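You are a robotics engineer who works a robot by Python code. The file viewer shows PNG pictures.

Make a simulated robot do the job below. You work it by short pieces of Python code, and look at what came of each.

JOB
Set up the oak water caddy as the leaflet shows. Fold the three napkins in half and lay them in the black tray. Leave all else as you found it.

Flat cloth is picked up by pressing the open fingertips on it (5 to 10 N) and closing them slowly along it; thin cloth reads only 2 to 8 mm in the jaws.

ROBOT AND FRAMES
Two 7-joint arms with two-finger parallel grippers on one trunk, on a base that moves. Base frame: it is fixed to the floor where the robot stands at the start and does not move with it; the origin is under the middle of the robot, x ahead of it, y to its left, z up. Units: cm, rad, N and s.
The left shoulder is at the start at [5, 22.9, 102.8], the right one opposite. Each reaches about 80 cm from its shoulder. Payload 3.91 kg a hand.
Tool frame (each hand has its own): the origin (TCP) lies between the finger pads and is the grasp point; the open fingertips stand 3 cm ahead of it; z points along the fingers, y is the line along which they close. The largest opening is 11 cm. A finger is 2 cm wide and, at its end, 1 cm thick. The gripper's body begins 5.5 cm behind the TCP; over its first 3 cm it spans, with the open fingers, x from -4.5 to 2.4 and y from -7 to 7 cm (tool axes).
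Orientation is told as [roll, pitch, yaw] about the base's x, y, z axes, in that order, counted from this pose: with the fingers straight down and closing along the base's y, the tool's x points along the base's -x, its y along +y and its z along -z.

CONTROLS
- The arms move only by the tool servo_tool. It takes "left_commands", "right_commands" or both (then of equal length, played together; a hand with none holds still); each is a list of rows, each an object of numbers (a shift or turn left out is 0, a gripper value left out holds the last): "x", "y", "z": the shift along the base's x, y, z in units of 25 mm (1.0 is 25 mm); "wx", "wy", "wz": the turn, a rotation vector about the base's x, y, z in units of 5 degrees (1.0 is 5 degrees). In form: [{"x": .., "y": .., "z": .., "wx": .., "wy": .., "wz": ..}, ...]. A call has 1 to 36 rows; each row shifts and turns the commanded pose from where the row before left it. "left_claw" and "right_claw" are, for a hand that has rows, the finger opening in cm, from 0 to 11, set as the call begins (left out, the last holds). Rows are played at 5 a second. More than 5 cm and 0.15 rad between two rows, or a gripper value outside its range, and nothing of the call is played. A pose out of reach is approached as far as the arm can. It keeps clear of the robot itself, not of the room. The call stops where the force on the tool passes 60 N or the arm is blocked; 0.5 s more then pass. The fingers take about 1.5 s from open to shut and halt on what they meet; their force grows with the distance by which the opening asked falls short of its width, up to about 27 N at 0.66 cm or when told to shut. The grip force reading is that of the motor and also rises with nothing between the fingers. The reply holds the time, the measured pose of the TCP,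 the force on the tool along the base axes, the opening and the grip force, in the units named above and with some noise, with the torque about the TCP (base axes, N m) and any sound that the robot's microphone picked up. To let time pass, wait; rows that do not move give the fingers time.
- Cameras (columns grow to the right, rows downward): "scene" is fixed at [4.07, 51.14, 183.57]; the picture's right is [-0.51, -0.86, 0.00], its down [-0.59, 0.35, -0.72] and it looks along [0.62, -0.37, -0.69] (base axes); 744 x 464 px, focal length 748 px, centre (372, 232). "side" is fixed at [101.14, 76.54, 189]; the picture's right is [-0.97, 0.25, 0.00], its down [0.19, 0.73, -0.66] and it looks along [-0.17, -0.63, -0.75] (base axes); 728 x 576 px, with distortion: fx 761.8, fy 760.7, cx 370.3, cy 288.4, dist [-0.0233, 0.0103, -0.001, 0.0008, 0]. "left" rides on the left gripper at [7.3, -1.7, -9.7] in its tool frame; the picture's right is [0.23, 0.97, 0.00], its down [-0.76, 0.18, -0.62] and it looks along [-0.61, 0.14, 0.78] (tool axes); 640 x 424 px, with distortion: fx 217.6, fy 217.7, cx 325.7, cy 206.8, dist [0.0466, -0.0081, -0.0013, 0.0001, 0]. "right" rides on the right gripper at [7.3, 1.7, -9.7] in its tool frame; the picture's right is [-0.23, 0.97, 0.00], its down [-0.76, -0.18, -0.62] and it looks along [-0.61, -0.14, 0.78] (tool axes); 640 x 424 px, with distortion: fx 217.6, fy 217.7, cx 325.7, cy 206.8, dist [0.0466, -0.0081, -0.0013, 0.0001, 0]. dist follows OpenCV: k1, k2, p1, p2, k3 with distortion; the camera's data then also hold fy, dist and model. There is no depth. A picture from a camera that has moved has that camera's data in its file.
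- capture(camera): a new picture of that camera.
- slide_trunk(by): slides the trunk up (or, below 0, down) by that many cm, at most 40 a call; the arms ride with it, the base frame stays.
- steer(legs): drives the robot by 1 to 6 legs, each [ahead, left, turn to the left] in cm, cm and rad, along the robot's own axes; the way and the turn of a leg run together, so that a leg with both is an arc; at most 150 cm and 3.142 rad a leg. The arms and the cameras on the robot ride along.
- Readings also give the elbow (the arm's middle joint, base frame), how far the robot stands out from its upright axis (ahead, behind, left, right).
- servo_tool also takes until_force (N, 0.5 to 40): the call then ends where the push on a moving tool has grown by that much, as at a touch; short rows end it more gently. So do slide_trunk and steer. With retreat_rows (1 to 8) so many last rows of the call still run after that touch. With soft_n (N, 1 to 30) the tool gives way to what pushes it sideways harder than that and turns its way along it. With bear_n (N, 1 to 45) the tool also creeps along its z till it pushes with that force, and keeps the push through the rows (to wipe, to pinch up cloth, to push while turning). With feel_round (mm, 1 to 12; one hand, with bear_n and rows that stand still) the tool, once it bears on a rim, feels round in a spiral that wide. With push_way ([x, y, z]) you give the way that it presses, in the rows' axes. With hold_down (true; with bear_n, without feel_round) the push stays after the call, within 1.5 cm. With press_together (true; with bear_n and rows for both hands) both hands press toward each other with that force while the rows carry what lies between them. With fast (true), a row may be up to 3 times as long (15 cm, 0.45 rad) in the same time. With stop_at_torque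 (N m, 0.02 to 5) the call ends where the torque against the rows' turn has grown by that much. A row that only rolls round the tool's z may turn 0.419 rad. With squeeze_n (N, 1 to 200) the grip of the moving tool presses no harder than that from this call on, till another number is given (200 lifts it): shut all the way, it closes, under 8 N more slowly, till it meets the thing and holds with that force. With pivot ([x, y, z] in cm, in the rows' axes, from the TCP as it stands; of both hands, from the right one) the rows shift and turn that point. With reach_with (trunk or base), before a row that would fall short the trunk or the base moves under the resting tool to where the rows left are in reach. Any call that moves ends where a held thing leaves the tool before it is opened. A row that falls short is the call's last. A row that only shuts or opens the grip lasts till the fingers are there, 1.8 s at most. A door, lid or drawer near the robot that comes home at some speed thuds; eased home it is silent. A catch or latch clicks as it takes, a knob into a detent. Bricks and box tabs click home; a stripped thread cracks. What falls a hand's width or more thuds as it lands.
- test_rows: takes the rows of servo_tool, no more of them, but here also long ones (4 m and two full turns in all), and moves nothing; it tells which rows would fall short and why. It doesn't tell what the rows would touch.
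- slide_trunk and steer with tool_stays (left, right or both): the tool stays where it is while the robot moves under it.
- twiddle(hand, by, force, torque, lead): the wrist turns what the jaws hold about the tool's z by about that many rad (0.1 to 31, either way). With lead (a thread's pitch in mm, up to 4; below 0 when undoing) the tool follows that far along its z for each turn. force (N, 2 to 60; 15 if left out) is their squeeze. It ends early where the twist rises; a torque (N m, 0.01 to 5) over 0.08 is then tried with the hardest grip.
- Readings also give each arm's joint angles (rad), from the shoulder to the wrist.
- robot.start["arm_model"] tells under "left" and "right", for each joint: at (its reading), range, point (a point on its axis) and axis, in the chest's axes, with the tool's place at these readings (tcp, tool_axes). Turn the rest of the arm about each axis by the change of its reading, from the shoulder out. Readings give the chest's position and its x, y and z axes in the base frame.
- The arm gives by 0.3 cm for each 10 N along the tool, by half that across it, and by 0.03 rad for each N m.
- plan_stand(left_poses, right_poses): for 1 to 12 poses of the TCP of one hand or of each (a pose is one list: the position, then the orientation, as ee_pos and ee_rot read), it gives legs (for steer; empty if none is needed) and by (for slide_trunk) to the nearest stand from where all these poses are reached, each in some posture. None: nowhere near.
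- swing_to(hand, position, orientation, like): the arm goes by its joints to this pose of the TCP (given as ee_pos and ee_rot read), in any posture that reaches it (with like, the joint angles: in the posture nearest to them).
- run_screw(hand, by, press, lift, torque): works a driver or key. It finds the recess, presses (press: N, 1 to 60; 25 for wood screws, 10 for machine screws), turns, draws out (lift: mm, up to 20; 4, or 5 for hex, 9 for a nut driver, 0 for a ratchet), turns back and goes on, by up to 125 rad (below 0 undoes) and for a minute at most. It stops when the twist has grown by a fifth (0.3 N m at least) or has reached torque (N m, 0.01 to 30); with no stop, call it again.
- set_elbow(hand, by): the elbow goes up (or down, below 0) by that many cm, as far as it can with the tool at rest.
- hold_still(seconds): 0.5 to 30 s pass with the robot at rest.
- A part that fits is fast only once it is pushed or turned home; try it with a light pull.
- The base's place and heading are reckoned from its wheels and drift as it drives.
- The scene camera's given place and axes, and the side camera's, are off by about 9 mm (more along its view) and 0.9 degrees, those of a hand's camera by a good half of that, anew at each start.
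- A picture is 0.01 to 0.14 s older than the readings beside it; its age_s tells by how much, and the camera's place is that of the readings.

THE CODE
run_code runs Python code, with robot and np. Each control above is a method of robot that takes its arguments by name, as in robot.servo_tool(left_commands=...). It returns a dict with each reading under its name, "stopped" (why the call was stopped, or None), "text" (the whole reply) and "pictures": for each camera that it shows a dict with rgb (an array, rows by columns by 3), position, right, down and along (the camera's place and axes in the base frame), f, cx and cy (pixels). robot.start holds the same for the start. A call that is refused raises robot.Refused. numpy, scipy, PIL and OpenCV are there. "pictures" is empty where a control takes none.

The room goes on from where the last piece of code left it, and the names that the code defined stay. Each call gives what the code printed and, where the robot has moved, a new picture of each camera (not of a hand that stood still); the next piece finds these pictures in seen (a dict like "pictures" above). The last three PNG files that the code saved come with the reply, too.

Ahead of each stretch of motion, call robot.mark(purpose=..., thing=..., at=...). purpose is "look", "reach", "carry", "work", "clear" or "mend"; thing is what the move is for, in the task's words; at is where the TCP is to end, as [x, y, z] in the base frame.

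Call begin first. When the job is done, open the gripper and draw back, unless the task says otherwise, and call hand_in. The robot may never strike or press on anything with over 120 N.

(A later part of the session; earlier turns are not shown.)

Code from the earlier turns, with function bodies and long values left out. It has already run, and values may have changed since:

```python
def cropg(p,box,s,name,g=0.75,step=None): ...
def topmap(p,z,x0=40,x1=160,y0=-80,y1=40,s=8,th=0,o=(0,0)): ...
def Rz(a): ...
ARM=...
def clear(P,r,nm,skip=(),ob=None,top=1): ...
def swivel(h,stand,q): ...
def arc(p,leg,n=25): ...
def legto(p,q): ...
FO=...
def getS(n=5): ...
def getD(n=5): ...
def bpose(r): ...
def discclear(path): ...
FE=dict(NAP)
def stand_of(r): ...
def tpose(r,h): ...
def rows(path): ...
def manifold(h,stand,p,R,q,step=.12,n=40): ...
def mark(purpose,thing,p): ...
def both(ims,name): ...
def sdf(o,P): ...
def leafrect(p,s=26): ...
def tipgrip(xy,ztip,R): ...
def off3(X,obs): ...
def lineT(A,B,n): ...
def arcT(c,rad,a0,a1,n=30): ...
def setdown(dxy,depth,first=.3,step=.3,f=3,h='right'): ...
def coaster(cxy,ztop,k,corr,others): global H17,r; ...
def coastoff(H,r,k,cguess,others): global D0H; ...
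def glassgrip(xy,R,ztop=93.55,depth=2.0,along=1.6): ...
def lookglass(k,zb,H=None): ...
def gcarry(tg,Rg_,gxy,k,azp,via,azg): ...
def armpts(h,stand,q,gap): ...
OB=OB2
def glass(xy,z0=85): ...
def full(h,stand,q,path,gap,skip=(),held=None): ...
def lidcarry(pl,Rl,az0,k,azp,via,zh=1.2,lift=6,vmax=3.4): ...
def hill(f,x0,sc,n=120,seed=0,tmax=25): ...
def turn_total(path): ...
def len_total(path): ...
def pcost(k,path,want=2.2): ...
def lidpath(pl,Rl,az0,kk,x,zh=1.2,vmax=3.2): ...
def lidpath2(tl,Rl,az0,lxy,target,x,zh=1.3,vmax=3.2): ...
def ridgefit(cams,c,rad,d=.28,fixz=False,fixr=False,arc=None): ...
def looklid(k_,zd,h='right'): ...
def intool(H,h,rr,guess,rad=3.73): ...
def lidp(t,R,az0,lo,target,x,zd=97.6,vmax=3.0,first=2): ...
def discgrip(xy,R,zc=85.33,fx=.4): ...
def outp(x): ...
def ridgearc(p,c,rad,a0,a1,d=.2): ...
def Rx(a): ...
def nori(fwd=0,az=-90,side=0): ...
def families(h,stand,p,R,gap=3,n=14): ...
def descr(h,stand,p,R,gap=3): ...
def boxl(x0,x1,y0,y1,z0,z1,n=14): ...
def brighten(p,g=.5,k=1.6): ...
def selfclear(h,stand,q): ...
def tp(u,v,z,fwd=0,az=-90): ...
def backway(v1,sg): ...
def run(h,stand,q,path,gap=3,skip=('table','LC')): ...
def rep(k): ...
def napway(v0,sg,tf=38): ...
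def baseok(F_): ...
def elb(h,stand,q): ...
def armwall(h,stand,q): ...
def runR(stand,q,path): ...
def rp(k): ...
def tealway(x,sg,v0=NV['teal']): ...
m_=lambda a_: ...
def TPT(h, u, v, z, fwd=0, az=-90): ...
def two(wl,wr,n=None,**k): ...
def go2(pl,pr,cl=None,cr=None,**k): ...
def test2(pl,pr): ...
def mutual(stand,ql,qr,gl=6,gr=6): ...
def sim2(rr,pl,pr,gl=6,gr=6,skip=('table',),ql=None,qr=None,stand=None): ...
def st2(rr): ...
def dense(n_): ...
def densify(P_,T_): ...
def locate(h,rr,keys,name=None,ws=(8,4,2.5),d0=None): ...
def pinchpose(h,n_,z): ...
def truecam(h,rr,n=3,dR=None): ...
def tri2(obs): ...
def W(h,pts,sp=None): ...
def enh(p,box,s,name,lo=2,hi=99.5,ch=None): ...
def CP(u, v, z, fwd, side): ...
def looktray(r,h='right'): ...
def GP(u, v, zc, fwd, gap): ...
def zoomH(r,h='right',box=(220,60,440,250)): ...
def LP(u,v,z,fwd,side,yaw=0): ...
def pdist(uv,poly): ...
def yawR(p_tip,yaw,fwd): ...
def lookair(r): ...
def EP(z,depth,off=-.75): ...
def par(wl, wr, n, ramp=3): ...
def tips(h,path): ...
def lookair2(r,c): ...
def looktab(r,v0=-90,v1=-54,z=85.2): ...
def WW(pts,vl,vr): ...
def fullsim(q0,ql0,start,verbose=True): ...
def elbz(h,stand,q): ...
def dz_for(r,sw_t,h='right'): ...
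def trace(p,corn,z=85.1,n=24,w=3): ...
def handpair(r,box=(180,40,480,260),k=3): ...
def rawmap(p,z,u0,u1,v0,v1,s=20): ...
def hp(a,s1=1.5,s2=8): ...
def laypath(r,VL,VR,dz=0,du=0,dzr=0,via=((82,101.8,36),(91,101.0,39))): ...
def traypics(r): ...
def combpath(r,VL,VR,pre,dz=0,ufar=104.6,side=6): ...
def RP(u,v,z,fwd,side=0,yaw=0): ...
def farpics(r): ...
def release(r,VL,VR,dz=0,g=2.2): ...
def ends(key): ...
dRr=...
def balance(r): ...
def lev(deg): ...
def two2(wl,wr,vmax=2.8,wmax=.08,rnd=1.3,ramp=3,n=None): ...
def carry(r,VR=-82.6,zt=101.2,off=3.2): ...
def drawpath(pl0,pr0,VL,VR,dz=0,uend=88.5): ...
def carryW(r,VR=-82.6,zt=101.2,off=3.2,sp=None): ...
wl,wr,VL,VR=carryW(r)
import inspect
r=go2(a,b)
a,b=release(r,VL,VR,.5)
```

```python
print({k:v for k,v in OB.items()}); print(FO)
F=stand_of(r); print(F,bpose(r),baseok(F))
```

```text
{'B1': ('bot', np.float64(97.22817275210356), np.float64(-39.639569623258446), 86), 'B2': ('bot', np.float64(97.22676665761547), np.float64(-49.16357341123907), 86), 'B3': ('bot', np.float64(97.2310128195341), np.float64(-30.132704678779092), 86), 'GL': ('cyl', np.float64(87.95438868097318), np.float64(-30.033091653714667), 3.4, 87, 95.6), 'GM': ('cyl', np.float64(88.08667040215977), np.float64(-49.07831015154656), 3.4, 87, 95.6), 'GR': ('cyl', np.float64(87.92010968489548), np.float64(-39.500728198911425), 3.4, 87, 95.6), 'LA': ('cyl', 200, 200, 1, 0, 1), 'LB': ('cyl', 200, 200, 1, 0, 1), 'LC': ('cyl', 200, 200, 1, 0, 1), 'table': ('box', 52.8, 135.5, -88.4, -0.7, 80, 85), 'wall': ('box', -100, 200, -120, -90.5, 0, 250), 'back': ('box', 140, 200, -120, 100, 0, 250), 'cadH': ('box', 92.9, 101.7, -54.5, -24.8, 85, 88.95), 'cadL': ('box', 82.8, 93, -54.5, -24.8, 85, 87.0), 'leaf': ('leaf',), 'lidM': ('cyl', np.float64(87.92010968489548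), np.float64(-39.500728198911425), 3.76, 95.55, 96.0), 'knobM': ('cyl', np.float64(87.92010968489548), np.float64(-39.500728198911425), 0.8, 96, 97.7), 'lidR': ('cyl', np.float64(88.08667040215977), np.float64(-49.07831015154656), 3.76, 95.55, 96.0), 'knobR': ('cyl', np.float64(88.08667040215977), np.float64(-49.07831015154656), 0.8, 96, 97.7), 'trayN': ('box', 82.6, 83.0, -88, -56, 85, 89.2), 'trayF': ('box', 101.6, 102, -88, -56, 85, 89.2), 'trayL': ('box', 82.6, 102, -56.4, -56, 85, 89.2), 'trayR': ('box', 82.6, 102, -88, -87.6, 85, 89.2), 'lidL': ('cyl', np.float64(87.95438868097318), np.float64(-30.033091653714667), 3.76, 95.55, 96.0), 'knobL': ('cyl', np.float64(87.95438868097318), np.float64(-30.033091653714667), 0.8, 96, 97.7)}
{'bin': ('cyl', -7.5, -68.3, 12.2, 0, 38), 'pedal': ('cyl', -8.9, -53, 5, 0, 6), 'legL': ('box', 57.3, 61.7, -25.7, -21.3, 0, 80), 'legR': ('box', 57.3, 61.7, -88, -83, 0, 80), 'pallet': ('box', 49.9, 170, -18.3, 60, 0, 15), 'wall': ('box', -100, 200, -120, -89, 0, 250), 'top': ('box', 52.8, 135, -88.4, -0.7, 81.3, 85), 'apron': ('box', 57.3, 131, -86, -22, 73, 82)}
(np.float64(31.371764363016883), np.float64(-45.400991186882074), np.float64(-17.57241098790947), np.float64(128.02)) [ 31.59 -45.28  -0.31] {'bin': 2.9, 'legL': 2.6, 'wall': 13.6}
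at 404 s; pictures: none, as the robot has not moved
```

```python
BC=bpose(r)[:2]
def rotp(pose,deg,c=None):
    c=np.r_[BC if c is None else c,0]; R_=Rz(np.radians(deg)); return (c+R_@(pose[0]-c),R_@pose[1])
def rotst(st,deg):
    p=rotp((np.r_[st[0],st[1],0],np.eye(3)),deg)[0]; return (p[0],p[1],st[2]+deg,st[3])
def rel2(r,VL,VR,dz,endl,endr,mid=True):
    P=[(88.2,86.9+dz,22,0),(87.6,87.9+dz,22,0),(87.0,91,22,.3),(84,94.5,22,2.2)]
    wl=[tpose(r,'left')]+[LP(u,VL+s*.3,z,f,0) for u,z,f,s in P]+endl; wr=[tpose(r,'right')]+[RP(u,VR+s,z,f) for u,z,f,s in P]+endr
    return wl,wr
ql0=np.array(r['left_joint angles']); qr0=np.array(r['right_joint angles'])
HLw=TPT('left',67.4,-5.5,89.2,0); HRw=TPT('right',66.86,-27.5,89.2,9); PLw=TPT('left',67.4,-5.5,85.25,0); PRw=TPT('right',66.86,-27.5,85.35,.7)
for dl in (0,10,18,25,30,36):
    print('--- turn',dl)
    el=[LP(76,-55,97,15,0),LP(70,-40,97,10,0,-dl*.7)]; er=[RP(76,-75,97,20,0),RP(68,-62,97,15,0,-dl*.7)]
    wl,wr=rel2(r,VL,VR,.5,el,er); a,b=two2(wl,wr)
    kl=run('left',F,ql0,a,2.2,('table',)); kr=run('right',F,qr0,b,2.2,('table',)); print(' L',rep(kl),'\n R',rep(kr))
    W=rotst(F,dl); a2,b2=two2([rotp(a[-1],dl),HLw,PLw],[rotp(b[-1],dl),HRw,PRw])
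    kl=run('left',W,kl['Q'][-1],a2,4.4,('table',)); kr=run('right',W,kr['Q'][-1],b2,4.4,('table',)); print(' L',rep(kl),'\n R',rep(kr))
    if kl and kr: print(kl['Q'][-1],kr['Q'][-1],min(mutual(W,x,y,4.4,4.4) for x,y in zip(kl['Q'],kr['Q'])))
```

```text
--- turn 0
 L mg 0.21 sp 0.11 cl (1.2, 'trayN', 'finger', 2) self 6.0 wall 24.4 tab 19.2 sw [-84, -84, -85, -86, -86, -85] 
 R mg 0.03 sp 0.14 cl (1.2, 'trayN', 'finger', 2) self 5.5 wall 2.0 tab 13.3 sw [152, 151, 151, 152, 154, 147]
 L mg 0.12 sp 0.11 cl (11.3, 'lidL', 'finger', 5) self 11.4 wall 45.2 tab 20.2 sw [-85, -83, -79, -74, -69, -62, -57] 
 R FAIL
--- turn 10
 L mg 0.20 sp 0.11 cl (1.2, 'trayN', 'finger', 2) self 6.0 wall 24.4 tab 19.2 sw [-84, -84, -85, -86, -85, -84] 
 R mg 0.03 sp 0.15 cl (1.2, 'trayN', 'finger', 2) self 5.6 wall 2.0 tab 13.4 sw [152, 151, 151, 152, 155, 144]
 L mg 0.19 sp 0.11 cl (12.5, 'lidL', 'finger', 3) self 11.5 wall 51.5 tab 20.0 sw [-84, -83, -79, -74, -69, -63] 
 R FAIL
--- turn 18
 L mg 0.20 sp 0.11 cl (1.2, 'trayN', 'finger', 2) self 6.0 wall 24.4 tab 19.2 sw [-84, -84, -85, -86, -85, -84] 
 R mg 0.03 sp 0.21 cl (1.2, 'trayN', 'finger', 2) self 5.5 wall 2.0 tab 13.3 sw [152, 151, 151, 152, 156, 141]
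 L mg 0.20 sp 0.11 cl (14.7, 'lidL', 'finger', 2) self 11.5 wall 56.3 tab 19.8 sw [-84, -82, -78, -73, -68] 
 R mg 0.03 sp 0.14 cl (9.5, 'wall', 'elbow', 0) self 0.6 wall 9.5 tab 12.8 sw [140, 142, 146, 149, 142]
[ 1.36  1.29 -2.02  1.8   1.33 -0.95 -0.98] [ 0.82 -0.37 -1.33  0.99  0.7  -1.57  2.85] (6.5, 'body', 'cam')
--- turn 25
 L mg 0.20 sp 0.11 cl (1.2, 'trayN', 'finger', 2) self 6.0 wall 24.4 tab 19.2 sw [-84, -84, -85, -86, -85, -83] 
 R mg 0.03 sp 0.25 cl (1.2, 'trayN', 'finger', 2) self 5.4 wall 2.0 tab 13.2 sw [152, 151, 151, 152, 157, 139]
 L mg 0.20 sp 0.12 cl (17.7, 'lidL', 'finger', 0) self 11.6 wall 60.2 tab 19.6 sw [-83, -81, -77, -73, -69] 
 R mg 0.03 sp 0.10 cl (10.5, 'lidL', 'body', 13) self 1.5 wall 12.6 tab 13.4 sw [138, 140, 143, 147, 149]
[ 1.36  1.11 -1.98  1.71  1.36 -0.99 -1.01] [ 0.68 -0.28 -1.1   1.14  0.48 -1.69  2.82] (6.1, 'body', 'cam')
--- turn 30
 L mg 0.19 sp 0.11 cl (1.2, 'trayN', 'finger', 2) self 6.0 wall 24.4 tab 19.2 sw [-84, -84, -85, -86, -84, -83] 
 R mg 0.03 sp 0.27 cl (1.2, 'trayN', 'finger', 2) self 5.5 wall 2.0 tab 13.3 sw [152, 151, 151, 152, 155, 137]
 L mg 0.19 sp 0.13 cl (19.5, 'cadL', 'finger', 4) self 11.6 wall 62.0 tab 19.5 sw [-83, -81, -77, -73, -71] 
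 R mg 0.03 sp 0.09 cl (10.5, 'lidL', 'body', 12) self 2.5 wall 15.2 tab 13.7 sw [136, 138, 142, 145, 147]
[ 1.36  0.97 -1.96  1.64  1.39 -1.02 -1.05] [ 0.68 -0.18 -1.1   1.24  0.52 -1.71  2.89] (5.8, 'body', 'cam')
--- turn 36
 L mg 0.19 sp 0.11 cl (1.2, 'trayN', 'finger', 2) self 6.0 wall 24.4 tab 19.2 sw [-84, -84, -85, -86, -84, -83] 
 R mg 0.03 sp 0.31 cl (1.2, 'trayN', 'finger', 2) self 5.7 wall 2.0 tab 13.4 sw [152, 151, 151, 152, 153, 135]
 L mg 0.19 sp 0.13 cl (20.3, 'cadL', 'body', 12) self 11.1 wall 61.8 tab 19.4 sw [-83, -81, -77, -74, -73] 
 R mg 0.03 sp 0.07 cl (10.5, 'lidL', 'body', 12) self 3.2 wall 18.1 tab 12.2 sw [134, 135, 143, 149, 151]
[ 1.35  0.81 -1.93  1.54  1.42 -1.05 -1.1 ] [ 0.61 -0.09 -0.99  1.36  0.46 -1.77  2.91] (5.5, 'body', 'cam')
at 404 s; pictures: none, as the robot has not moved
```

```python
print(ARM['right']['lim'].T); print(ARM['left']['lim'].T)
dl=36
el=[LP(76,-55,97,15,0),LP(70,-40,97,10,0,-dl*.7)]; er=[RP(76,-75,97,20,0),RP(68,-62,97,15,0,-dl*.7)]
wl,wr=rel2(r,VL,VR,.5,el,er); a,b=two2(wl,wr)
kl=run('left',F,ql0,a,2.2,('table',)); kr=run('right',F,qr0,b,2.2,('table',))
print(np.c_[kl['Q'],tips('left',a)]); print(np.c_[kr['Q'],tips('right',b)])
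```

```text
[[-1.15 -0.4  -2.57  0.03 -2.86 -2.01 -3.  ]
 [ 2.97  2.57  2.57  2.51  2.86  2.01  3.  ]]
[[-1.15 -0.4  -2.57  0.03 -2.86 -2.01 -3.  ]
 [ 2.97  2.57  2.57  2.51  2.86  2.01  3.  ]]
[[  1.29   0.07  -1.83   1.04   1.04  -1.13  -0.07  88.53 -60.85  87.17]
 [  1.29   0.08  -1.83   1.06   1.04  -1.14  -0.06  88.32 -60.85  87.55]
 [  1.32   0.09  -1.82   1.12   1.04  -1.17  -0.04  87.73 -60.83  88.72]
 [  1.35   0.12  -1.81   1.2    1.05  -1.22  -0.    86.82 -60.73  90.67]
 [  1.39   0.15  -1.8    1.31   1.06  -1.27   0.05  85.42 -60.45  92.74]
 [  1.42   0.19  -1.79   1.42   1.07  -1.32   0.1   83.64 -59.81  94.31]
 [  1.43   0.24  -1.78   1.53   1.09  -1.36   0.14  81.56 -58.61  95.24]
 [  1.44   0.29  -1.77   1.64   1.11  -1.39   0.18  79.37 -57.19  95.95]
 [  1.45   0.34  -1.76   1.75   1.14  -1.42   0.22  77.26 -55.67  96.58]
 [  1.46   0.41  -1.76   1.85   1.15  -1.42   0.21  75.64 -53.72  96.93]
 [  1.47   0.49  -1.78   1.95   1.15  -1.41   0.16  74.53 -51.3   97.  ]
 [  1.47   0.58  -1.79   2.05   1.14  -1.39   0.1   73.52 -48.79  97.  ]
 [  1.48   0.67  -1.81   2.14   1.13  -1.36   0.02  72.51 -46.28  97.  ]
 [  1.49   0.76  -1.84   2.22   1.13  -1.34  -0.06  71.51 -43.77  97.  ]
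 [  1.5    0.85  -1.86   2.28   1.12  -1.32  -0.14  70.67 -41.68  97.  ]
 [  1.5    0.9   -1.87   2.31   1.12  -1.3   -0.2   70.17 -40.42  97.  ]
 [  1.5    0.91  -1.87   2.32   1.12  -1.3   -0.22  70.   -40.    97.  ]]
[[  0.84   0.15  -0.49   0.86   0.47  -1.22   1.52  88.5  -82.51  87.16]
 [  0.83   0.16  -0.49   0.89   0.47  -1.24   1.53  88.29 -82.5   87.54]
 [  0.81   0.18  -0.49   0.97   0.47  -1.29   1.55  87.72 -82.46  88.72]
 [  0.79   0.2   -0.48   1.09   0.48  -1.37   1.58  86.82 -82.13  90.67]
 [  0.76   0.23  -0.48   1.22   0.48  -1.46   1.63  85.42 -81.3   92.74]
 [  0.72   0.25  -0.47   1.36   0.48  -1.54   1.68  83.64 -80.14  94.31]
 [  0.68   0.26  -0.48   1.49   0.47  -1.62   1.73  81.56 -78.75  95.24]
 [  0.63   0.27  -0.48   1.61   0.47  -1.69   1.77  79.37 -77.27  95.95]
 [  0.59   0.28  -0.49   1.72   0.46  -1.75   1.83  77.24 -75.73  96.58]
 [  0.56   0.26  -0.5    1.8    0.43  -1.82   1.91  75.45 -73.91  96.93]
 [  0.54   0.22  -0.53   1.85   0.38  -1.88   2.01  74.03 -71.8   97.  ]
 [  0.51   0.18  -0.57   1.9    0.31  -1.94   2.11  72.69 -69.62  97.  ]
 [  0.52   0.18  -0.65   1.93   0.32  -1.98   2.28  71.35 -67.44  97.  ]
 [  0.65   0.27  -0.86   1.95   0.48  -1.96   2.59  70.01 -65.27  97.  ]
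 [  0.7    0.27  -0.96   1.97   0.54  -1.97   2.76  68.89 -63.45  97.  ]
 [  0.75   0.27  -1.03   1.97   0.58  -1.98   2.88  68.22 -62.36  97.  ]
 [  0.76   0.27  -1.05   1.97   0.59  -1.98   2.91  68.   -62.    97.  ]]
at 404 s; pictures: none, as the robot has not moved
```

```python
for dl in (25,32,40,50):
    W=rotst(F,dl); print('turn',dl)
    M=manifold('right',W,*PRw,np.array([0.61,-0.09,-0.99,1.36,0.46,-1.77,2.8]),step=.15,n=30)
    for q in M[::2]:
        s=swivel('right',W,q)%360
        if 70<s<200: print('  sw %3.0f self %.1f wall %.1f'%(s,selfclear('right',W,q),armwall('right',W,q)),q)
```

```text
turn 25
  sw 130 self 2.5 wall 16.2 [ 0.86 -0.22 -1.35  1.14  0.77 -1.58  2.97]
  sw 140 self 2.0 wall 16.2 [ 0.77 -0.24 -1.22  1.14  0.62 -1.64  2.9 ]
  sw 153 self 1.3 wall 16.2 [ 0.66 -0.29 -1.06  1.14  0.43 -1.7   2.79]
  sw 165 self 0.5 wall 16.2 [ 0.56 -0.35 -0.91  1.14  0.23 -1.74  2.68]
turn 32
  sw 182 self 0.1 wall 17.3 [ 0.39 -0.37 -0.65  1.28 -0.04 -1.81  2.55]
  sw 147 self 2.9 wall 17.3 [ 0.68 -0.14 -1.08  1.28  0.52 -1.72  2.91]
  sw 159 self 2.0 wall 17.3 [ 0.57 -0.2  -0.93  1.28  0.33 -1.77  2.8 ]
  sw 171 self 1.1 wall 17.3 [ 0.48 -0.28 -0.79  1.28  0.14 -1.8   2.67]
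turn 40
  sw 181 self 1.0 wall 19.0 [ 0.35 -0.27 -0.58  1.43 -0.03 -1.86  2.59]
  sw 192 self -0.1 wall 19.0 [ 0.29 -0.37 -0.46  1.43 -0.2  -1.85  2.46]
  sw 153 self 3.7 wall 19.0 [ 0.57 -0.03 -0.93  1.43  0.43 -1.8   2.93]
  sw 164 self 2.7 wall 19.0 [ 0.47 -0.12 -0.79  1.43  0.25 -1.84  2.8 ]
  sw 175 self 1.6 wall 19.0 [ 0.39 -0.22 -0.65  1.43  0.06 -1.86  2.66]
turn 50
  sw 182 self 1.7 wall 21.6 [ 0.27 -0.17 -0.46  1.61 -0.05 -1.92  2.61]
  sw 193 self 0.4 wall 21.6 [ 0.21 -0.3  -0.34  1.61 -0.23 -1.9   2.46]
  sw 155 self 4.8 wall 21.6 [ 0.47  0.1  -0.79  1.61  0.4  -1.86  2.97]
  sw 166 self 3.7 wall 21.6 [ 0.38 -0.   -0.65  1.61  0.23 -1.9   2.83]
  sw 177 self 2.5 wall 21.6 [ 0.3  -0.11 -0.52  1.61  0.05 -1.92  2.68]
at 404 s; pictures: none, as the robot has not moved
```

```python
B0=bpose(r); offc=Rz(-B0[2])[:2,:2]@(np.array(F[:2])-B0[:2]); print(offc)
def stand_from(u,v,hd,z=128.02):
    c=np.array([u,v])+Rz(np.radians(hd))[:2,:2]@offc; return (c[0],c[1],hd,z)
res=[]
for (u,v) in [(31.6,-45.3),(29,-41),(27,-37),(25.5,-33),(23,-30),(20,-27),(18.5,-22)]:
    for hd in (-17.6,-10,0,10,20,28):
        W=stand_from(u,v,hd); leg=legto(B0,(u,v,np.radians(hd))); dc=discclear(arc(B0,leg))
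        M=manifold('right',W,*PRw,np.array([0.61,-0.09,-0.9,1.36,0.46,-1.7,2.6]),step=.15,n=14)
        lim=ARM['right']['lim']; ok=[(int(swivel('right',W,q)%360),round(selfclear('right',W,q),1),round(np.minimum(q-lim[:,0],lim[:,1]-q).min(),2),round(q[3],2)) for q in M]
        ok=[o for o in ok if 135<o[0]<180 and o[1]>2.5 and o[2]>.08]
        if ok: print((u,v,hd),'disc',min(dc.values()),ok)
```

```text
[-0.17 -0.18]
(31.6, -45.3, 20) disc 2.3 [(157, 3.0, np.float64(0.15), np.float64(1.39))]
(31.6, -45.3, 28) disc 2.3 [(161, 3.6, np.float64(0.14), np.float64(1.53)), (167, 3.0, np.float64(0.12), np.float64(1.53))]
(29, -41, 10) disc 0.9 [(137, 3.8, np.float64(0.11), np.float64(1.3)), (143, 3.5, np.float64(0.17), np.float64(1.3)), (149, 3.1, np.float64(0.22), np.float64(1.3)), (155, 2.6, np.float64(0.24), np.float64(1.3))]
(29, -41, 20) disc 0.9 [(148, 4.6, np.float64(0.14), np.float64(1.49)), (154, 4.1, np.float64(0.19), np.float64(1.49)), (160, 3.6, np.float64(0.16), np.float64(1.49)), (165, 3.1, np.float64(0.14), np.float64(1.49))]
(29, -41, 28) disc 0.8 [(153, 5.2, np.float64(0.13), np.float64(1.63)), (158, 4.6, np.float64(0.13), np.float64(1.63)), (163, 4.1, np.float64(0.11), np.float64(1.63)), (169, 3.5, np.float64(0.09), np.float64(1.63))]
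(27, -37, 0) disc -0.4 [(140, 2.8, np.float64(0.24), np.float64(1.19))]
(27, -37, 10) disc -0.5 [(141, 4.5, np.float64(0.22), np.float64(1.39)), (147, 4.1, np.float64(0.25), np.float64(1.39)), (152, 3.7, np.float64(0.22), np.float64(1.39)), (158, 3.2, np.float64(0.2), np.float64(1.39)), (164, 2.7, np.float64(0.18), np.float64(1.39))]
(27, -37, 20) disc -0.5 [(140, 6.0, np.float64(0.12), np.float64(1.57)), (146, 5.6, np.float64(0.18), np.float64(1.57)), (151, 5.1, np.float64(0.18), np.float64(1.57)), (157, 4.5, np.float64(0.15), np.float64(1.57)), (162, 4.0, np.float64(0.13), np.float64(1.57)), (168, 3.4, np.float64(0.11), np.float64(1.57)), (173, 2.8, np.float64(0.1), np.float64(1.57))]
(27, -37, 28) disc -0.6 [(144, 6.6, np.float64(0.12), np.float64(1.71)), (149, 6.1, np.float64(0.15), np.float64(1.71)), (155, 5.5, np.float64(0.12), np.float64(1.71)), (160, 5.0, np.float64(0.1), np.float64(1.71))]
(25.5, -33, 0) disc -1.6 [(139, 3.9, np.float64(0.34), np.float64(1.27)), (145, 3.5, np.float64(0.3), np.float64(1.27)), (151, 3.1, np.float64(0.27), np.float64(1.27)), (157, 2.6, np.float64(0.25), np.float64(1.27))]
(25.5, -33, 10) disc -1.7 [(139, 5.5, np.float64(0.26), np.float64(1.47)), (144, 5.1, np.float64(0.25), np.float64(1.47)), (150, 4.6, np.float64(0.21), np.float64(1.47)), (156, 4.1, np.float64(0.19), np.float64(1.47)), (161, 3.6, np.float64(0.16), np.float64(1.47)), (167, 3.0, np.float64(0.15), np.float64(1.47))]
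(25.5, -33, 20) disc -1.9 [(137, 6.9, np.float64(0.17), np.float64(1.65)), (143, 6.4, np.float64(0.21), np.float64(1.65)), (148, 6.0, np.float64(0.18), np.float64(1.65)), (154, 5.4, np.float64(0.15), np.float64(1.65)), (159, 4.9, np.float64(0.12), np.float64(1.65)), (165, 4.3, np.float64(0.1), np.float64(1.65)), (170, 3.7, np.float64(0.09), np.float64(1.65))]
(25.5, -33, 28) disc -2.1 [(141, 7.4, np.float64(0.16), np.float64(1.78)), (146, 6.9, np.float64(0.16), np.float64(1.78)), (151, 6.4, np.float64(0.13), np.float64(1.78)), (157, 5.8, np.float64(0.1), np.float64(1.78))]
(23, -30, -10) disc -1.0 [(136, 2.6, np.float64(0.19), np.float64(1.03))]
(23, -30, 0) disc -1.3 [(137, 4.5, np.float64(0.35), np.float64(1.26)), (143, 4.1, np.float64(0.32), np.float64(1.26)), (149, 3.7, np.float64(0.29), np.float64(1.26)), (155, 3.3, np.float64(0.26), np.float64(1.26)), (161, 2.8, np.float64(0.24), np.float64(1.26))]
(23, -30, 10) disc -1.6 [(136, 6.1, np.float64(0.3), np.float64(1.46)), (142, 5.7, np.float64(0.26), np.float64(1.46)), (148, 5.2, np.float64(0.23), np.float64(1.46)), (153, 4.8, np.float64(0.2), np.float64(1.46)), (159, 4.2, np.float64(0.18), np.float64(1.46)), (165, 3.7, np.float64(0.16), np.float64(1.46)), (170, 3.1, np.float64(0.14), np.float64(1.46))]
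(23, -30, 20) disc -2.0 [(140, 7.1, np.float64(0.23), np.float64(1.65)), (145, 6.6, np.float64(0.2), np.float64(1.65)), (151, 6.1, np.float64(0.16), np.float64(1.65)), (156, 5.5, np.float64(0.14), np.float64(1.65)), (162, 5.0, np.float64(0.11), np.float64(1.65)), (167, 4.4, np.float64(0.1), np.float64(1.65)), (172, 3.7, np.float64(0.09), np.float64(1.65))]
(23, -30, 28) disc -2.2 [(137, 8.0, np.float64(0.23), np.float64(1.78)), (142, 7.5, np.float64(0.19), np.float64(1.78)), (148, 7.0, np.float64(0.15), np.float64(1.78)), (153, 6.4, np.float64(0.12), np.float64(1.78)), (158, 5.9, np.float64(0.1), np.float64(1.78))]
(20, -27, -10) disc -0.4 [(140, 2.7, np.float64(0.2), np.float64(0.94))]
(20, -27, 0) disc -0.9 [(141, 4.6, np.float64(0.35), np.float64(1.2)), (147, 4.2, np.float64(0.32), np.float64(1.2)), (153, 3.8, np.float64(0.29), np.float64(1.2)), (159, 3.4, np.float64(0.27), np.float64(1.2)), (164, 2.9, np.float64(0.25), np.float64(1.2))]
(20, -27, 10) disc -1.4 [(140, 6.3, np.float64(0.29), np.float64(1.42)), (145, 5.8, np.float64(0.26), np.float64(1.42)), (151, 5.4, np.float64(0.23), np.float64(1.42)), (157, 4.9, np.float64(0.2), np.float64(1.42)), (162, 4.3, np.float64(0.18), np.float64(1.42)), (168, 3.8, np.float64(0.16), np.float64(1.42)), (174, 3.2, np.float64(0.16), np.float64(1.42)), (179, 2.6, np.float64(0.15), np.float64(1.42))]
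(20, -27, 20) disc -1.8 [(137, 7.7, np.float64(0.27), np.float64(1.61)), (142, 7.2, np.float64(0.23), np.float64(1.61)), (148, 6.7, np.float64(0.19), np.float64(1.61)), (153, 6.2, np.float64(0.16), np.float64(1.61)), (159, 5.6, np.float64(0.14), np.float64(1.61)), (164, 5.0, np.float64(0.12), np.float64(1.61)), (170, 4.4, np.float64(0.1), np.float64(1.61)), (175, 3.8, np.float64(0.09), np.float64(1.61))]
(20, -27, 28) disc -2.2 [(139, 8.1, np.float64(0.23), np.float64(1.74)), (144, 7.6, np.float64(0.19), np.float64(1.74)), (149, 7.1, np.float64(0.15), np.float64(1.74)), (155, 6.5, np.float64(0.12), np.float64(1.74)), (160, 5.9, np.float64(0.1), np.float64(1.74))]
(18.5, -22, -10) disc -1.3 [(139, 3.8, np.float64(0.3), np.float64(0.99)), (145, 3.4, np.float64(0.28), np.float64(0.99)), (151, 3.1, np.float64(0.24), np.float64(0.99)), (157, 2.7, np.float64(0.21), np.float64(0.99))]
(18.5, -22, 0) disc -1.8 [(138, 5.6, np.float64(0.35), np.float64(1.25)), (144, 5.2, np.float64(0.31), np.float64(1.25)), (150, 4.8, np.float64(0.28), np.float64(1.25)), (156, 4.3, np.float64(0.26), np.float64(1.25)), (162, 3.9, np.float64(0.24), np.float64(1.25)), (167, 3.4, np.float64(0.23), np.float64(1.25)), (173, 2.8, np.float64(0.22), np.float64(1.25))]
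(18.5, -22, 10) disc -2.4 [(136, 7.2, np.float64(0.3), np.float64(1.46)), (142, 6.8, np.float64(0.27), np.float64(1.46)), (148, 6.3, np.float64(0.23), np.float64(1.46)), (153, 5.8, np.float64(0.2), np.float64(1.46)), (159, 5.3, np.float64(0.18), np.float64(1.46)), (164, 4.7, np.float64(0.16), np.float64(1.46)), (170, 4.2, np.float64(0.15), np.float64(1.46)), (175, 3.6, np.float64(0.14), np.float64(1.46))]
(18.5, -22, 20) disc -3.0 [(138, 8.1, np.float64(0.25), np.float64(1.65)), (143, 7.6, np.float64(0.21), np.float64(1.65)), (149, 7.1, np.float64(0.18), np.float64(1.65)), (154, 6.5, np.float64(0.15), np.float64(1.65)), (160, 5.9, np.float64(0.12), np.float64(1.65)), (165, 5.3, np.float64(0.1), np.float64(1.65)), (171, 4.7, np.float64(0.09), np.float64(1.65))]
(18.5, -22, 28) disc -3.5 [(138, 8.5, np.float64(0.23), np.float64(1.78)), (144, 7.9, np.float64(0.18), np.float64(1.78)), (149, 7.4, np.float64(0.15), np.float64(1.78)), (155, 6.8, np.float64(0.12), np.float64(1.78)), (160, 6.2, np.float64(0.09), np.float64(1.78))]
at 404 s; pictures: none, as the robot has not moved
```

```python
def LPy(u,v,z,fwd,side,yaw): return LP(u,v,z,fwd,side,yaw)
def pair(u,v,z,yaw,sp,fl,fr,sl=0,sr=0):
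    d=np.array([-np.sin(np.radians(yaw)),np.cos(np.radians(yaw))])*sp/2
    return LP(u+d[0],v+d[1],z,fl,sl,yaw),RP(u-d[0],v-d[1],z,fr,sr,yaw)
def show(nm,st,ql,qr,a,b,gl,gr):
    kl=run('left',st,ql,a,gl,('table',)); kr=run('right',st,qr,b,gr,('table',)); print(nm,len(a)-1,'rows\n L',rep(kl),'\n R',rep(kr))
    if kl is None or kr is None: return None,None
    print('   mutual',min(mutual(st,x,y,gl,gr) for x,y in zip(kl['Q'],kr['Q'])),'ew %.1f'%min(armwall('right',st,q) for q in kr['Q']),kl['Q'][-1],kr['Q'][-1],'sw',kr['sw'][-1]); return kl['Q'][-1],kr['Q'][-1]
def chainsim(dl,er=(74,-69,97.5,27,0,-5),el=(78,-46,99,15,0,-12),yw=25):
    wl,wr=rel2(r,VL,VR,.5,[LP(*el)],[RP(*er)]); a,b=two2(wl,wr)
    ql,qr=show('release',F,ql0,qr0,a,b,2.2,2.2); W=rotst(F,dl)
    a2,b2=two2([rotp(a[-1],dl),HLw,PLw],[rotp(b[-1],dl),HRw,PRw]); ql,qr=show('hover',W,ql,qr,a2,b2,4.4,4.4)
    if ql is None: return
    sp=21.7; P=[pair(67.6,-16.5,88.5,0,sp,5,10),pair(68.5,-16.8,94.5,2,sp,12,22),pair(68.5,-18,98.7,12,sp,18,29),pair(67.5,-19.5,100.5,yw,sp,20,32)]
    a3,b3=two2([PLw]+[p[0] for p in P],[PRw]+[p[1] for p in P]); ql,qr=show('lift',W,ql,qr,a3,b3,.2,.2)
    if ql is None: return
    s0=(rotp(a3[-1],-dl),rotp(b3[-1],-dl)); print(tips('left',[s0[0]]),tips('right',[s0[1]]))
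    VC=-82.6+sp/2; zt=101.7; off=3.2
    P=[pair(76,-56,zt,-8,sp,27,33,0,-2),pair(78.5,VC+9,zt,-2,sp,33,35,2,-3),pair(85,VC+off,zt,0,sp,41,41,5,-4),pair(92,VC+off*.8,zt,0,sp,48,48,7,-4),pair(98,VC+.3,zt,0,sp,55,55,8,-4),pair(103.7,VC,zt-.5,0,sp,63,63,8,-4),pair(103.7,VC,98.6,0,sp,63,63,8,-4)]
    a4,b4=two2([s0[0]]+[p[0] for p in P],[s0[1]]+[p[1] for p in P]); ql,qr=show('carry',F,ql,qr,a4,b4,.2,.2)
chainsim(44); chainsim(40)
```

```text
release 13 rows
 L mg 0.47 sp 0.11 cl (1.2, 'trayN', 'finger', 2) self 6.0 wall 24.4 tab 19.2 sw [-84, -84, -84, -83, -83] 
 R mg 0.23 sp 0.13 cl (1.2, 'trayN', 'finger', 2) self 5.9 wall 2.3 tab 13.8 sw [152, 151, 151, 152, 154]
   mutual (5.5, 'body', 'cam') ew 2.3 [ 1.54  0.7  -1.79  2.03  1.17 -1.34 -0.07] [ 0.46  0.21 -0.59  1.97  0.26 -1.78  2.04] sw 154
hover 15 rows
 L mg 0.49 sp 0.11 cl (20.3, 'cadL', 'body', 15) self 10.0 wall 61.2 tab 19.2 sw [-83, -82, -81, -79, -77, -76] 
 R mg 0.05 sp 0.07 cl (5.0, 'lidL', 'finger', 0) self 1.8 wall 20.0 tab 8.6 sw [154, 157, 163, 169, 175, 177]
   mutual (6.4, 'body', 'cam') ew 20.0 [ 1.33  0.61 -1.88  1.39  1.44 -1.1  -1.19] [ 0.34 -0.19 -0.58  1.51  0.03 -1.89  2.65] sw 177
lift 14 rows
 L mg 0.36 sp 0.13 cl (20.3, 'cadL', 'body', 0) self 10.0 wall 61.2 tab 19.2 sw [-76, -77, -79, -81, -83] 
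 R mg 0.03 sp 0.15 cl (10.5, 'lidL', 'body', 0) self 1.3 wall 20.0 tab 8.3 sw [177, 175, 176, 175, 171]
   mutual (6.5, 'body', 'cam') ew 20.0 [ 1.56  0.91 -1.8   2.15  1.08 -1.27 -0.25] [ 0.35 -0.08 -0.67  2.04 -0.21 -1.93  2.17] sw 170
[[ 79.29 -41.31 100.5 ]] [[ 72.09 -62.71 100.5 ]]
carry 20 rows
 L mg 0.32 sp 0.14 cl (2.5, 'B2', 'cam', 20) self 4.9 wall 22.9 tab 20.2 sw [-83, -84, -84, -83, -79, -76, -72] 
 R mg 0.08 sp 0.20 cl (3.3, 'wall', 'wrist', 18) self 2.8 wall 3.3 tab 12.4 sw [170, 168, 164, 161, 161, 162, 163]
   mutual (4.6, 'body', 'cam') ew 4.8 [ 1.36 -0.07 -1.99  0.75  0.47 -1.08  0.11] [ 1.02 -0.01 -0.32  0.49  0.53 -0.4   1.2 ] sw 163
release 13 rows
 L mg 0.47 sp 0.11 cl (1.2, 'trayN', 'finger', 2) self 6.0 wall 24.4 tab 19.2 sw [-84, -84, -84, -83, -83] 
 R mg 0.23 sp 0.13 cl (1.2, 'trayN', 'finger', 2) self 5.9 wall 2.3 tab 13.8 sw [152, 151, 151, 152, 154]
   mutual (5.5, 'body', 'cam') ew 2.3 [ 1.54  0.7  -1.79  2.03  1.17 -1.34 -0.07] [ 0.46  0.21 -0.59  1.97  0.26 -1.78  2.04] sw 154
hover 14 rows
 L mg 0.49 sp 0.12 cl (19.4, 'lidL', 'finger', 0) self 10.6 wall 61.6 tab 19.3 sw [-83, -82, -80, -78, -76] 
 R mg 0.07 sp 0.07 cl (5.2, 'lidM', 'finger', 0) self 1.4 wall 19.0 tab 8.9 sw [154, 157, 164, 171, 176]
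   mutual (6.6, 'body', 'cam') ew 19.0 [ 1.33  0.71 -1.89  1.47  1.42 -1.08 -1.14] [ 0.37 -0.23 -0.63  1.43  0.03 -1.86  2.63] sw 177
lift 14 rows
 L mg 0.30 sp 0.13 cl (20.3, 'cadL', 'body', 0) self 10.6 wall 61.6 tab 19.3 sw [-75, -76, -79, -81, -83] 
 R mg 0.03 sp 0.08 cl (10.5, 'lidL', 'body', 0) self 1.4 wall 19.0 tab 9.3 sw [177, 175, 170, 169, 165]
   mutual (6.5, 'body', 'cam') ew 19.0 [ 1.56  1.02 -1.81  2.22  1.07 -1.28 -0.23] [ 0.44 -0.06 -0.77  1.98 -0.11 -1.92  2.26] sw 164
[[ 78.86 -38.02 100.5 ]] [[ 73.16 -59.79 100.5 ]]
carry 20 rows
 L mg 0.29 sp 0.13 cl (2.5, 'B2', 'cam', 20) self 4.9 wall 22.9 tab 20.2 sw [-83, -84, -85, -83, -80, -76, -72] 
 R mg 0.09 sp 0.20 cl (2.6, 'wall', 'elbow', 10) self 3.2 wall 2.6 tab 12.1 sw [164, 161, 157, 154, 155, 156, 157]
   mutual (4.6, 'body', 'cam') ew 2.6 [ 1.36 -0.06 -1.99  0.75  0.47 -1.08  0.1 ] [ 1.03  0.02 -0.42  0.49  0.58 -0.39  1.26] sw 157
at 404 s; pictures: none, as the robot has not moved
```

```python
wl,wr=rel2(r,VL,VR,.5,[LP(78,-46,99,15,0,-12)],[RP(74,-69,97.5,27,0,-5)])
a,b=two2(wl,wr,vmax=2.2,ramp=4,rnd=1.1); a=[a[0]]+a; b=[b[0]]+b
print(tips('right',b)[:8])
show('release',F,ql0,qr0,a,b,2.2,2.2)
t=robot.test_rows(left_commands=rows(a),right_commands=rows(b)); print(t['text'][:400])
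```

```text
[[ 88.5  -82.51  87.16]
 [ 88.5  -82.51  87.16]
 [ 88.36 -82.52  87.37]
 [ 87.97 -82.53  88.03]
 [ 87.47 -82.48  89.2 ]
 [ 86.83 -82.18  90.85]
 [ 85.74 -81.5   92.46]
 [ 84.47 -80.64  93.85]]
release 17 rows
 L mg 0.47 sp 0.10 cl (1.2, 'trayN', 'finger', 3) self 6.0 wall 24.4 tab 19.2 sw [-84, -84, -84, -84, -83, -83] 
 R mg 0.23 sp 0.11 cl (1.2, 'trayN', 'finger', 3) self 5.9 wall 2.2 tab 13.8 sw [152, 151, 151, 151, 152, 154]
   mutual (5.4, 'body', 'cam') ew 2.2 [ 1.54  0.7  -1.79  2.03  1.17 -1.34 -0.07] [ 0.46  0.21 -0.59  1.97  0.26 -1.78  2.04] sw 155
every row is in reach
at 404 s; pictures: scene, side
```

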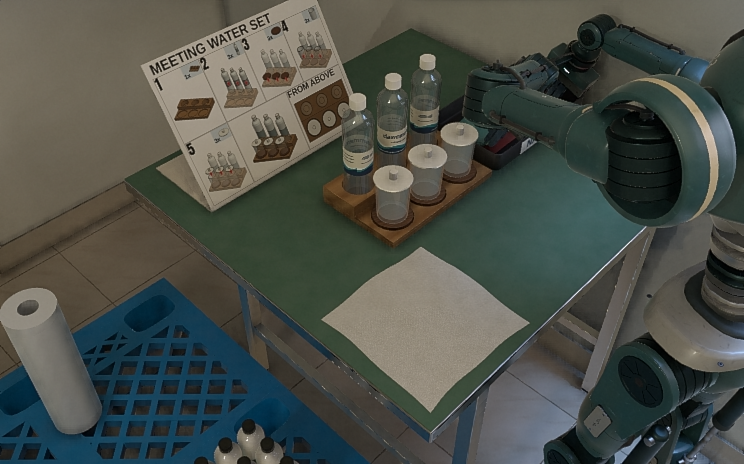

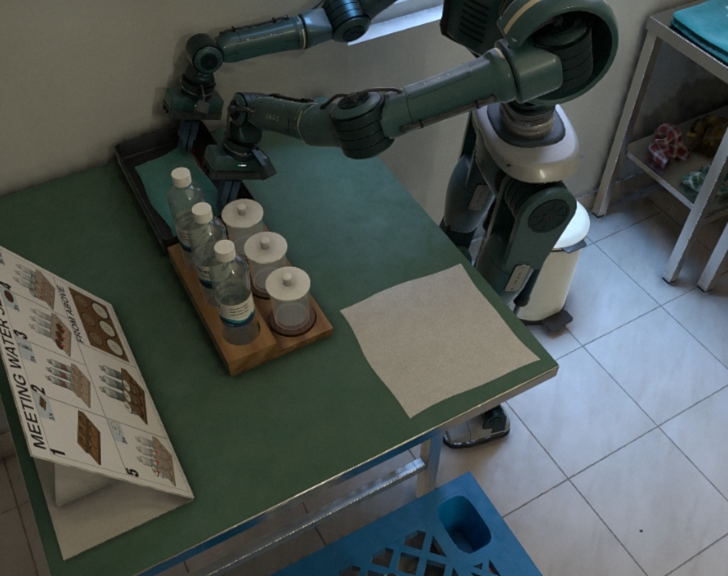

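```python
k=run('left',F,ql0,a,2.2,('table','trayN','trayL','trayF')); print(rep(k))
if k['cl'][0]>2.5:
    mark('clear','teal napkin',a[-1][0])
    r=go2(a,b,2.2,2.2)
    print(r['stopped'],r['left_force'],r['right_force'],r['left_finger_gap'],r['right_finger_gap'],tips('left',[tpose(r,'left')]),tips('right',[tpose(r,'right')]),swivel('right',stand_of(r),np.array(r['right_joint angles'])),r['right_joint angles'])
    D,S,HL,H=traypics(r)
```

```text
mg 0.47 sp 0.10 cl (2.5, 'lidR', 'cam', 0) self 6.0 wall 24.4 tab 19.2 sw [-84, -84, -84, -84, -83, -83]
at 404 s; pictures: none, as the robot has not moved
```

```python
cl=[clear(*armpts('left',F,q,2.2),('table','trayN','trayL','trayF'))[0] for q in k['Q']]; print(cl)
if min(cl)>=2.4:
    mark('clear','teal napkin',a[-1][0])
    r=go2(a,b,2.2,2.2)
    print(r['stopped'],r['left_force'],r['right_force'],r['left_finger_gap'],r['right_finger_gap'],tips('left',[tpose(r,'left')]),tips('right',[tpose(r,'right')]),swivel('right',stand_of(r),np.array(r['right_joint angles'])),r['right_joint angles'])
    D=getD(6); S=getS(6); a_=topmap(brighten(D,.9),86,78,106,-92,-52,20); b_=topmap(brighten(S,.9),86,78,106,-92,-52,20); both([a_,b_],'t1.png')
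```

```text
[2.5, 2.5, 2.7, 3.4, 4.6, 6.2, 6.7, 6.6, 5.7, 4.4, 3.4, 3.0, 3.1, 3.8, 4.7, 5.5, 5.9, 6.1]
None [0.1, 0.2, 1.0] [-0.3, -0.1, -0.1] 2.21 2.21 [[ 77.93 -46.    99.  ]] [[ 73.91 -68.99  97.53]] 155.12182460959406 [0.463, 0.213, -0.583, 1.967, 0.272, -1.785, 2.04]
at 408 s; pictures: scene, right, left, side, t1.png
```

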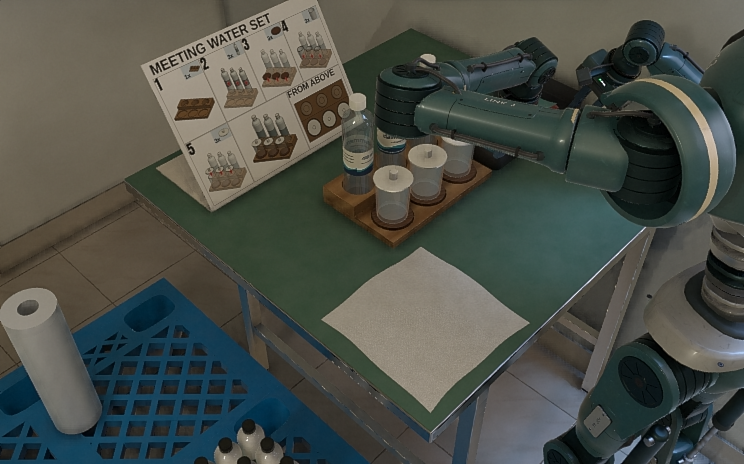

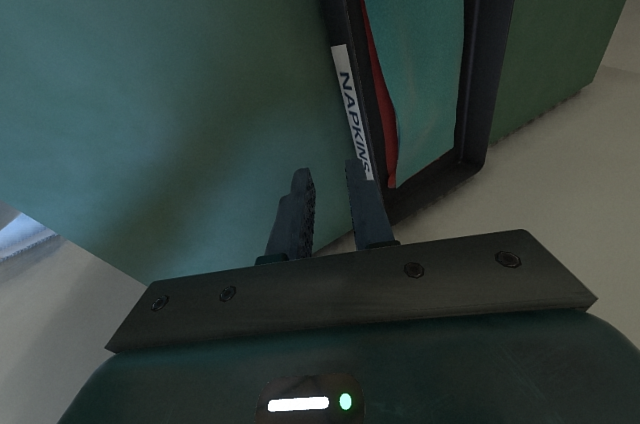

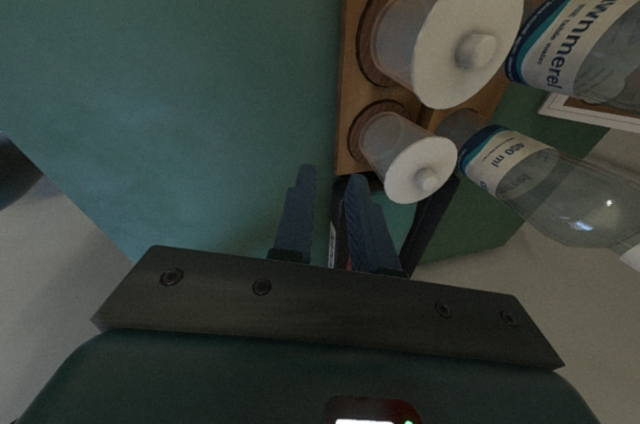

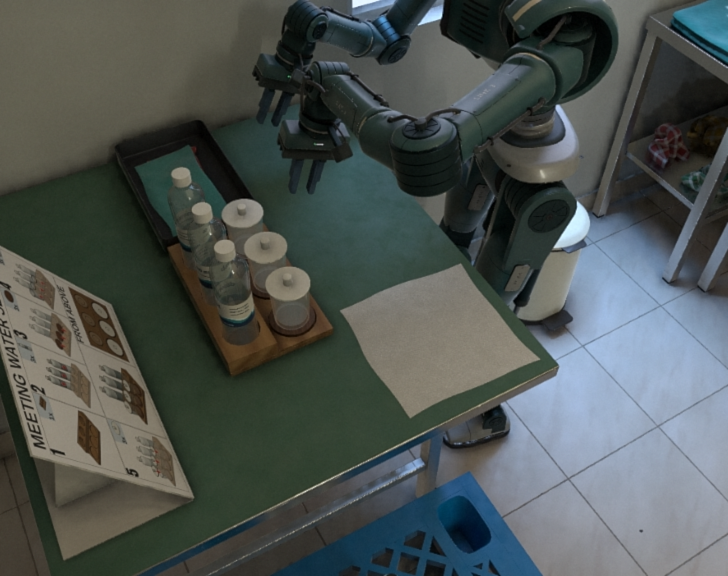

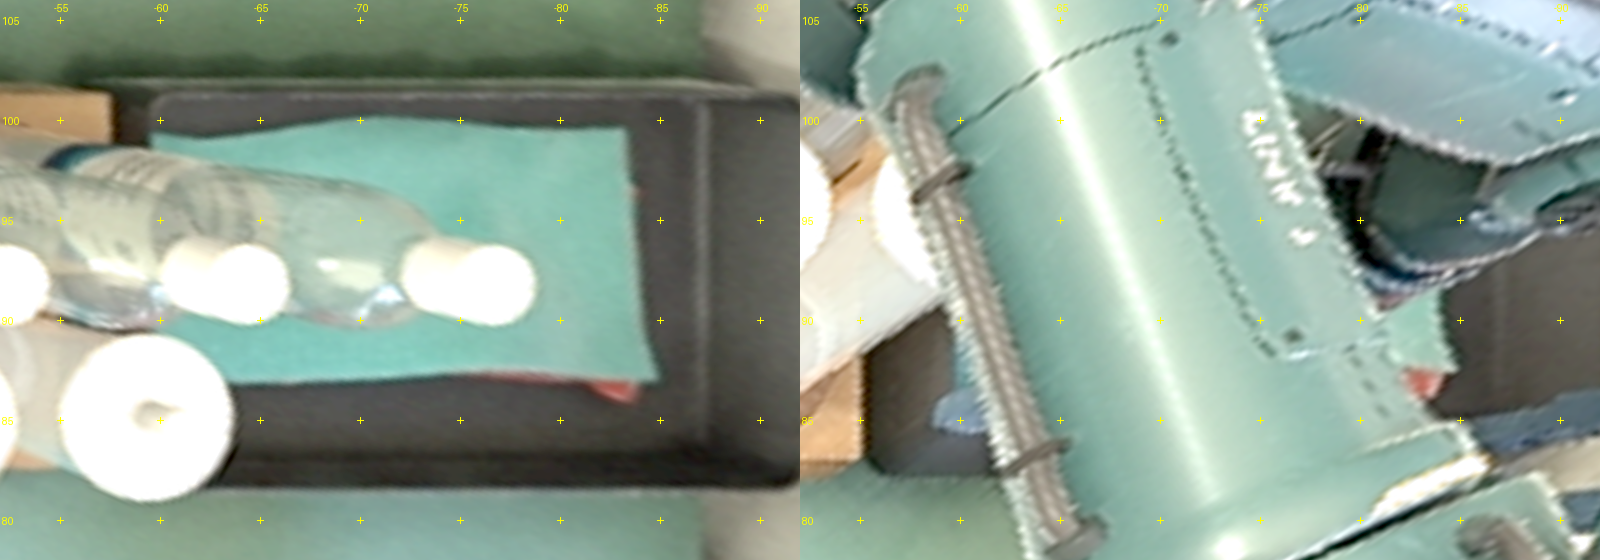

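```python
H=truecam('right',r,6,dRr); cropg(brighten(H,.9,1.6),(320,0,520,230),5,'t2.png',1.0,20)
F=stand_of(r); BC=bpose(r)[:2]; B0=bpose(r); print(F,B0)
ql0=np.array(r['left_joint angles']); qr0=np.array(r['right_joint angles'])
for dl in range(0,50,5):
    W=rotst(F,dl); print(dl,clear(*armpts('left',W,ql0,2.2),('table',)),clear(*armpts('right',W,qr0,2.2),('table',)))
print(discclear(arc(B0,[0,0,np.radians(45)])))
```

```text
(np.float64(31.37426816305743), np.float64(-45.391309710478296), np.float64(-17.57241098790947), np.float64(127.96)) [ 31.59 -45.28  -0.31]
0 (6.2, 'lidR', 'finger') (5.2, 'wall', 'elbow')
5 (6.0, 'lidM', 'finger') (6.3, 'wall', 'elbow')
10 (6.3, 'lidM', 'finger') (7.5, 'wall', 'elbow')
15 (7.5, 'lidL', 'finger') (7.5, 'lidR', 'finger')
20 (7.9, 'lidL', 'finger') (4.9, 'lidR', 'finger')
25 (9.7, 'lidL', 'finger') (3.8, 'lidR', 'finger')
30 (12.5, 'lidL', 'finger') (4.8, 'lidM', 'finger')
35 (16.0, 'lidL', 'finger') (3.9, 'lidM', 'finger')
40 (19.8, 'lidL', 'finger') (5.3, 'lidM', 'finger')
45 (23.7, 'cadL', 'finger') (5.6, 'lidL', 'finger')
{'bin': 3.2, 'pedal': 6.2, 'legL': 2.3, 'legR': 15.6, 'pallet': 2.6, 'wall': 13.7}
at 408 s; pictures: t2.png
```

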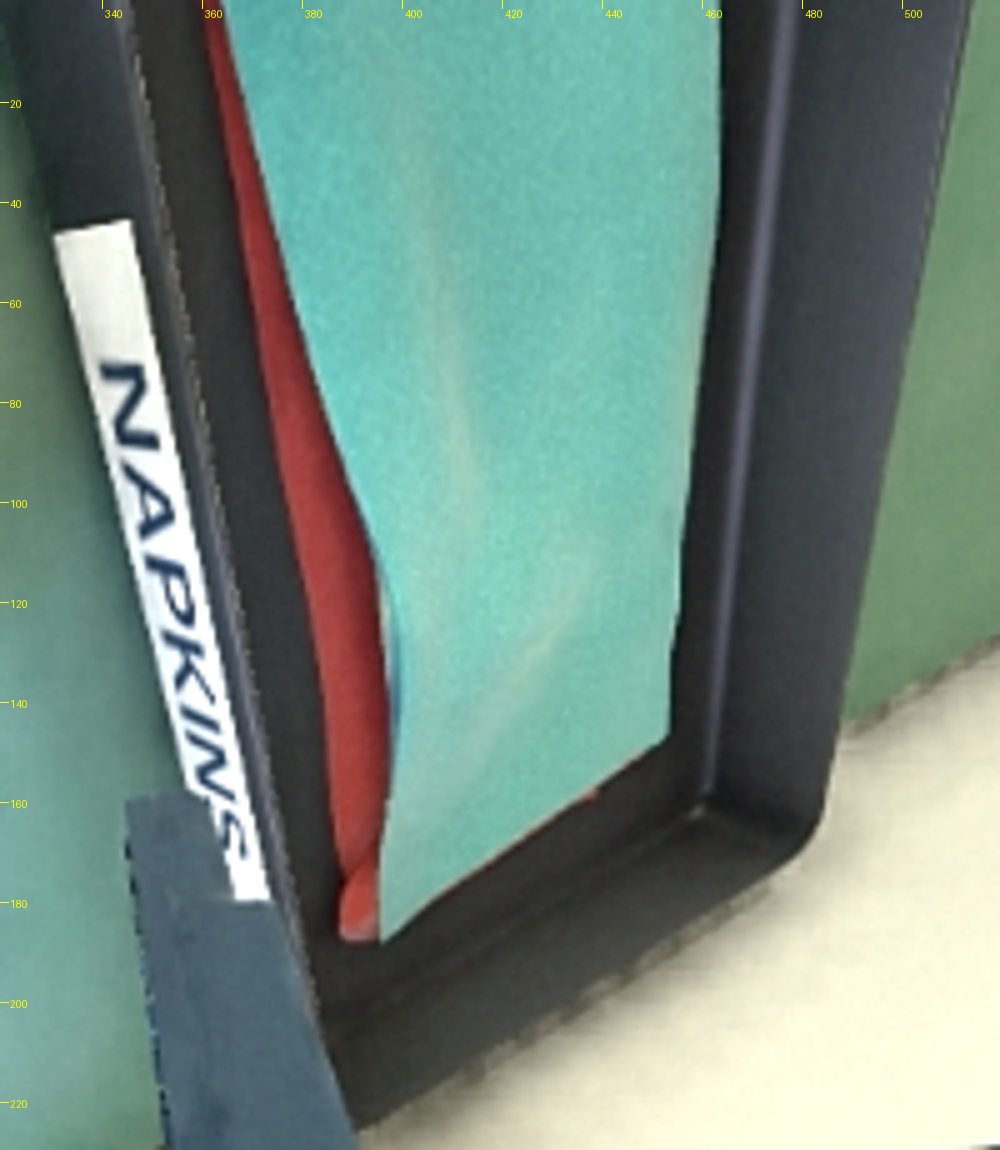

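```python
print([k for k in FE]); 
for k in FE:
    if 'white' in k: print(k,ends(k))
Dw,Sw=looktab(r,-34,2)
mark('reach','white napkin',rotp(tpose(r,'right'),45)[0])
r=robot.steer(legs=[[0,0,float(np.radians(45))]])
print(r['text'])
```

```text
['white', 'teal', 'red', 'hL', 'hM', 'hR', 'rL', 'rM', 'rR', 'coast', 'tmp0', 'tmp1', 'tmp2', 'edge', 'whiteD', 'tealD', 'redD', 'trayRim', 'red2']
white {'left': (np.float64(79.84), np.float64(55.11), np.float64(67.48), np.float64(-3.92), np.float64(-3.56)), 'right': (np.float64(79.26), np.float64(54.45), np.float64(66.86), np.float64(-29.21), np.float64(-28.94))}
whiteD {'left': (np.float64(79.94), np.float64(55.03), np.float64(67.49), np.float64(-3.97), np.float64(-3.54)), 'right': (np.float64(79.4), np.float64(54.31), np.float64(66.86), np.float64(-29.27), np.float64(-28.94))}
clock: 411.0
left_ee_pos: [65.15, 2.86, 101.94]
left_ee_rot: [0.263, 0.0, -0.754]
left_force: [0.0, 0.1, 0.9]
left_ft_torque: [-0.04, 0.0, -0.02]
left_finger_gap: 2.21
left_grasp_force: 0.1
left_joint angles: [1.536, 0.702, -1.791, 2.03, 1.168, -1.339, -0.073]
left_elbow: [36.8, 14.8, 126.58]
right_ee_pos: [82.95, -11.78, 100.56]
right_ee_rot: [0.466, 0.005, -0.627]
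right_force: [0.1, 0.1, -0.2]
right_ft_torque: [0.0, 0.0, -0.01]
right_finger_gap: 2.21
right_grasp_force: 0.0
right_joint angles: [0.464, 0.211, -0.583, 1.965, 0.272, -1.785, 2.039]
right_elbow: [75.61, -43.99, 101.38]
trunk travel left (down, up): [-50.0, 0.3]
robot x, y, heading: [41.67, -36.06, 0.722]
stands out: [50.0, 30.0, 48.0, 34.0]
chest position: [41.76, -36.11, 127.96]
chest axes: [[0.7501, 0.6613, 0.0], [-0.6613, 0.7501, 0.0002], [0.0002, -0.0001, 1.0]]
stops so far: 3
at 411 s; pictures: scene, right, left, side, t1.png
```

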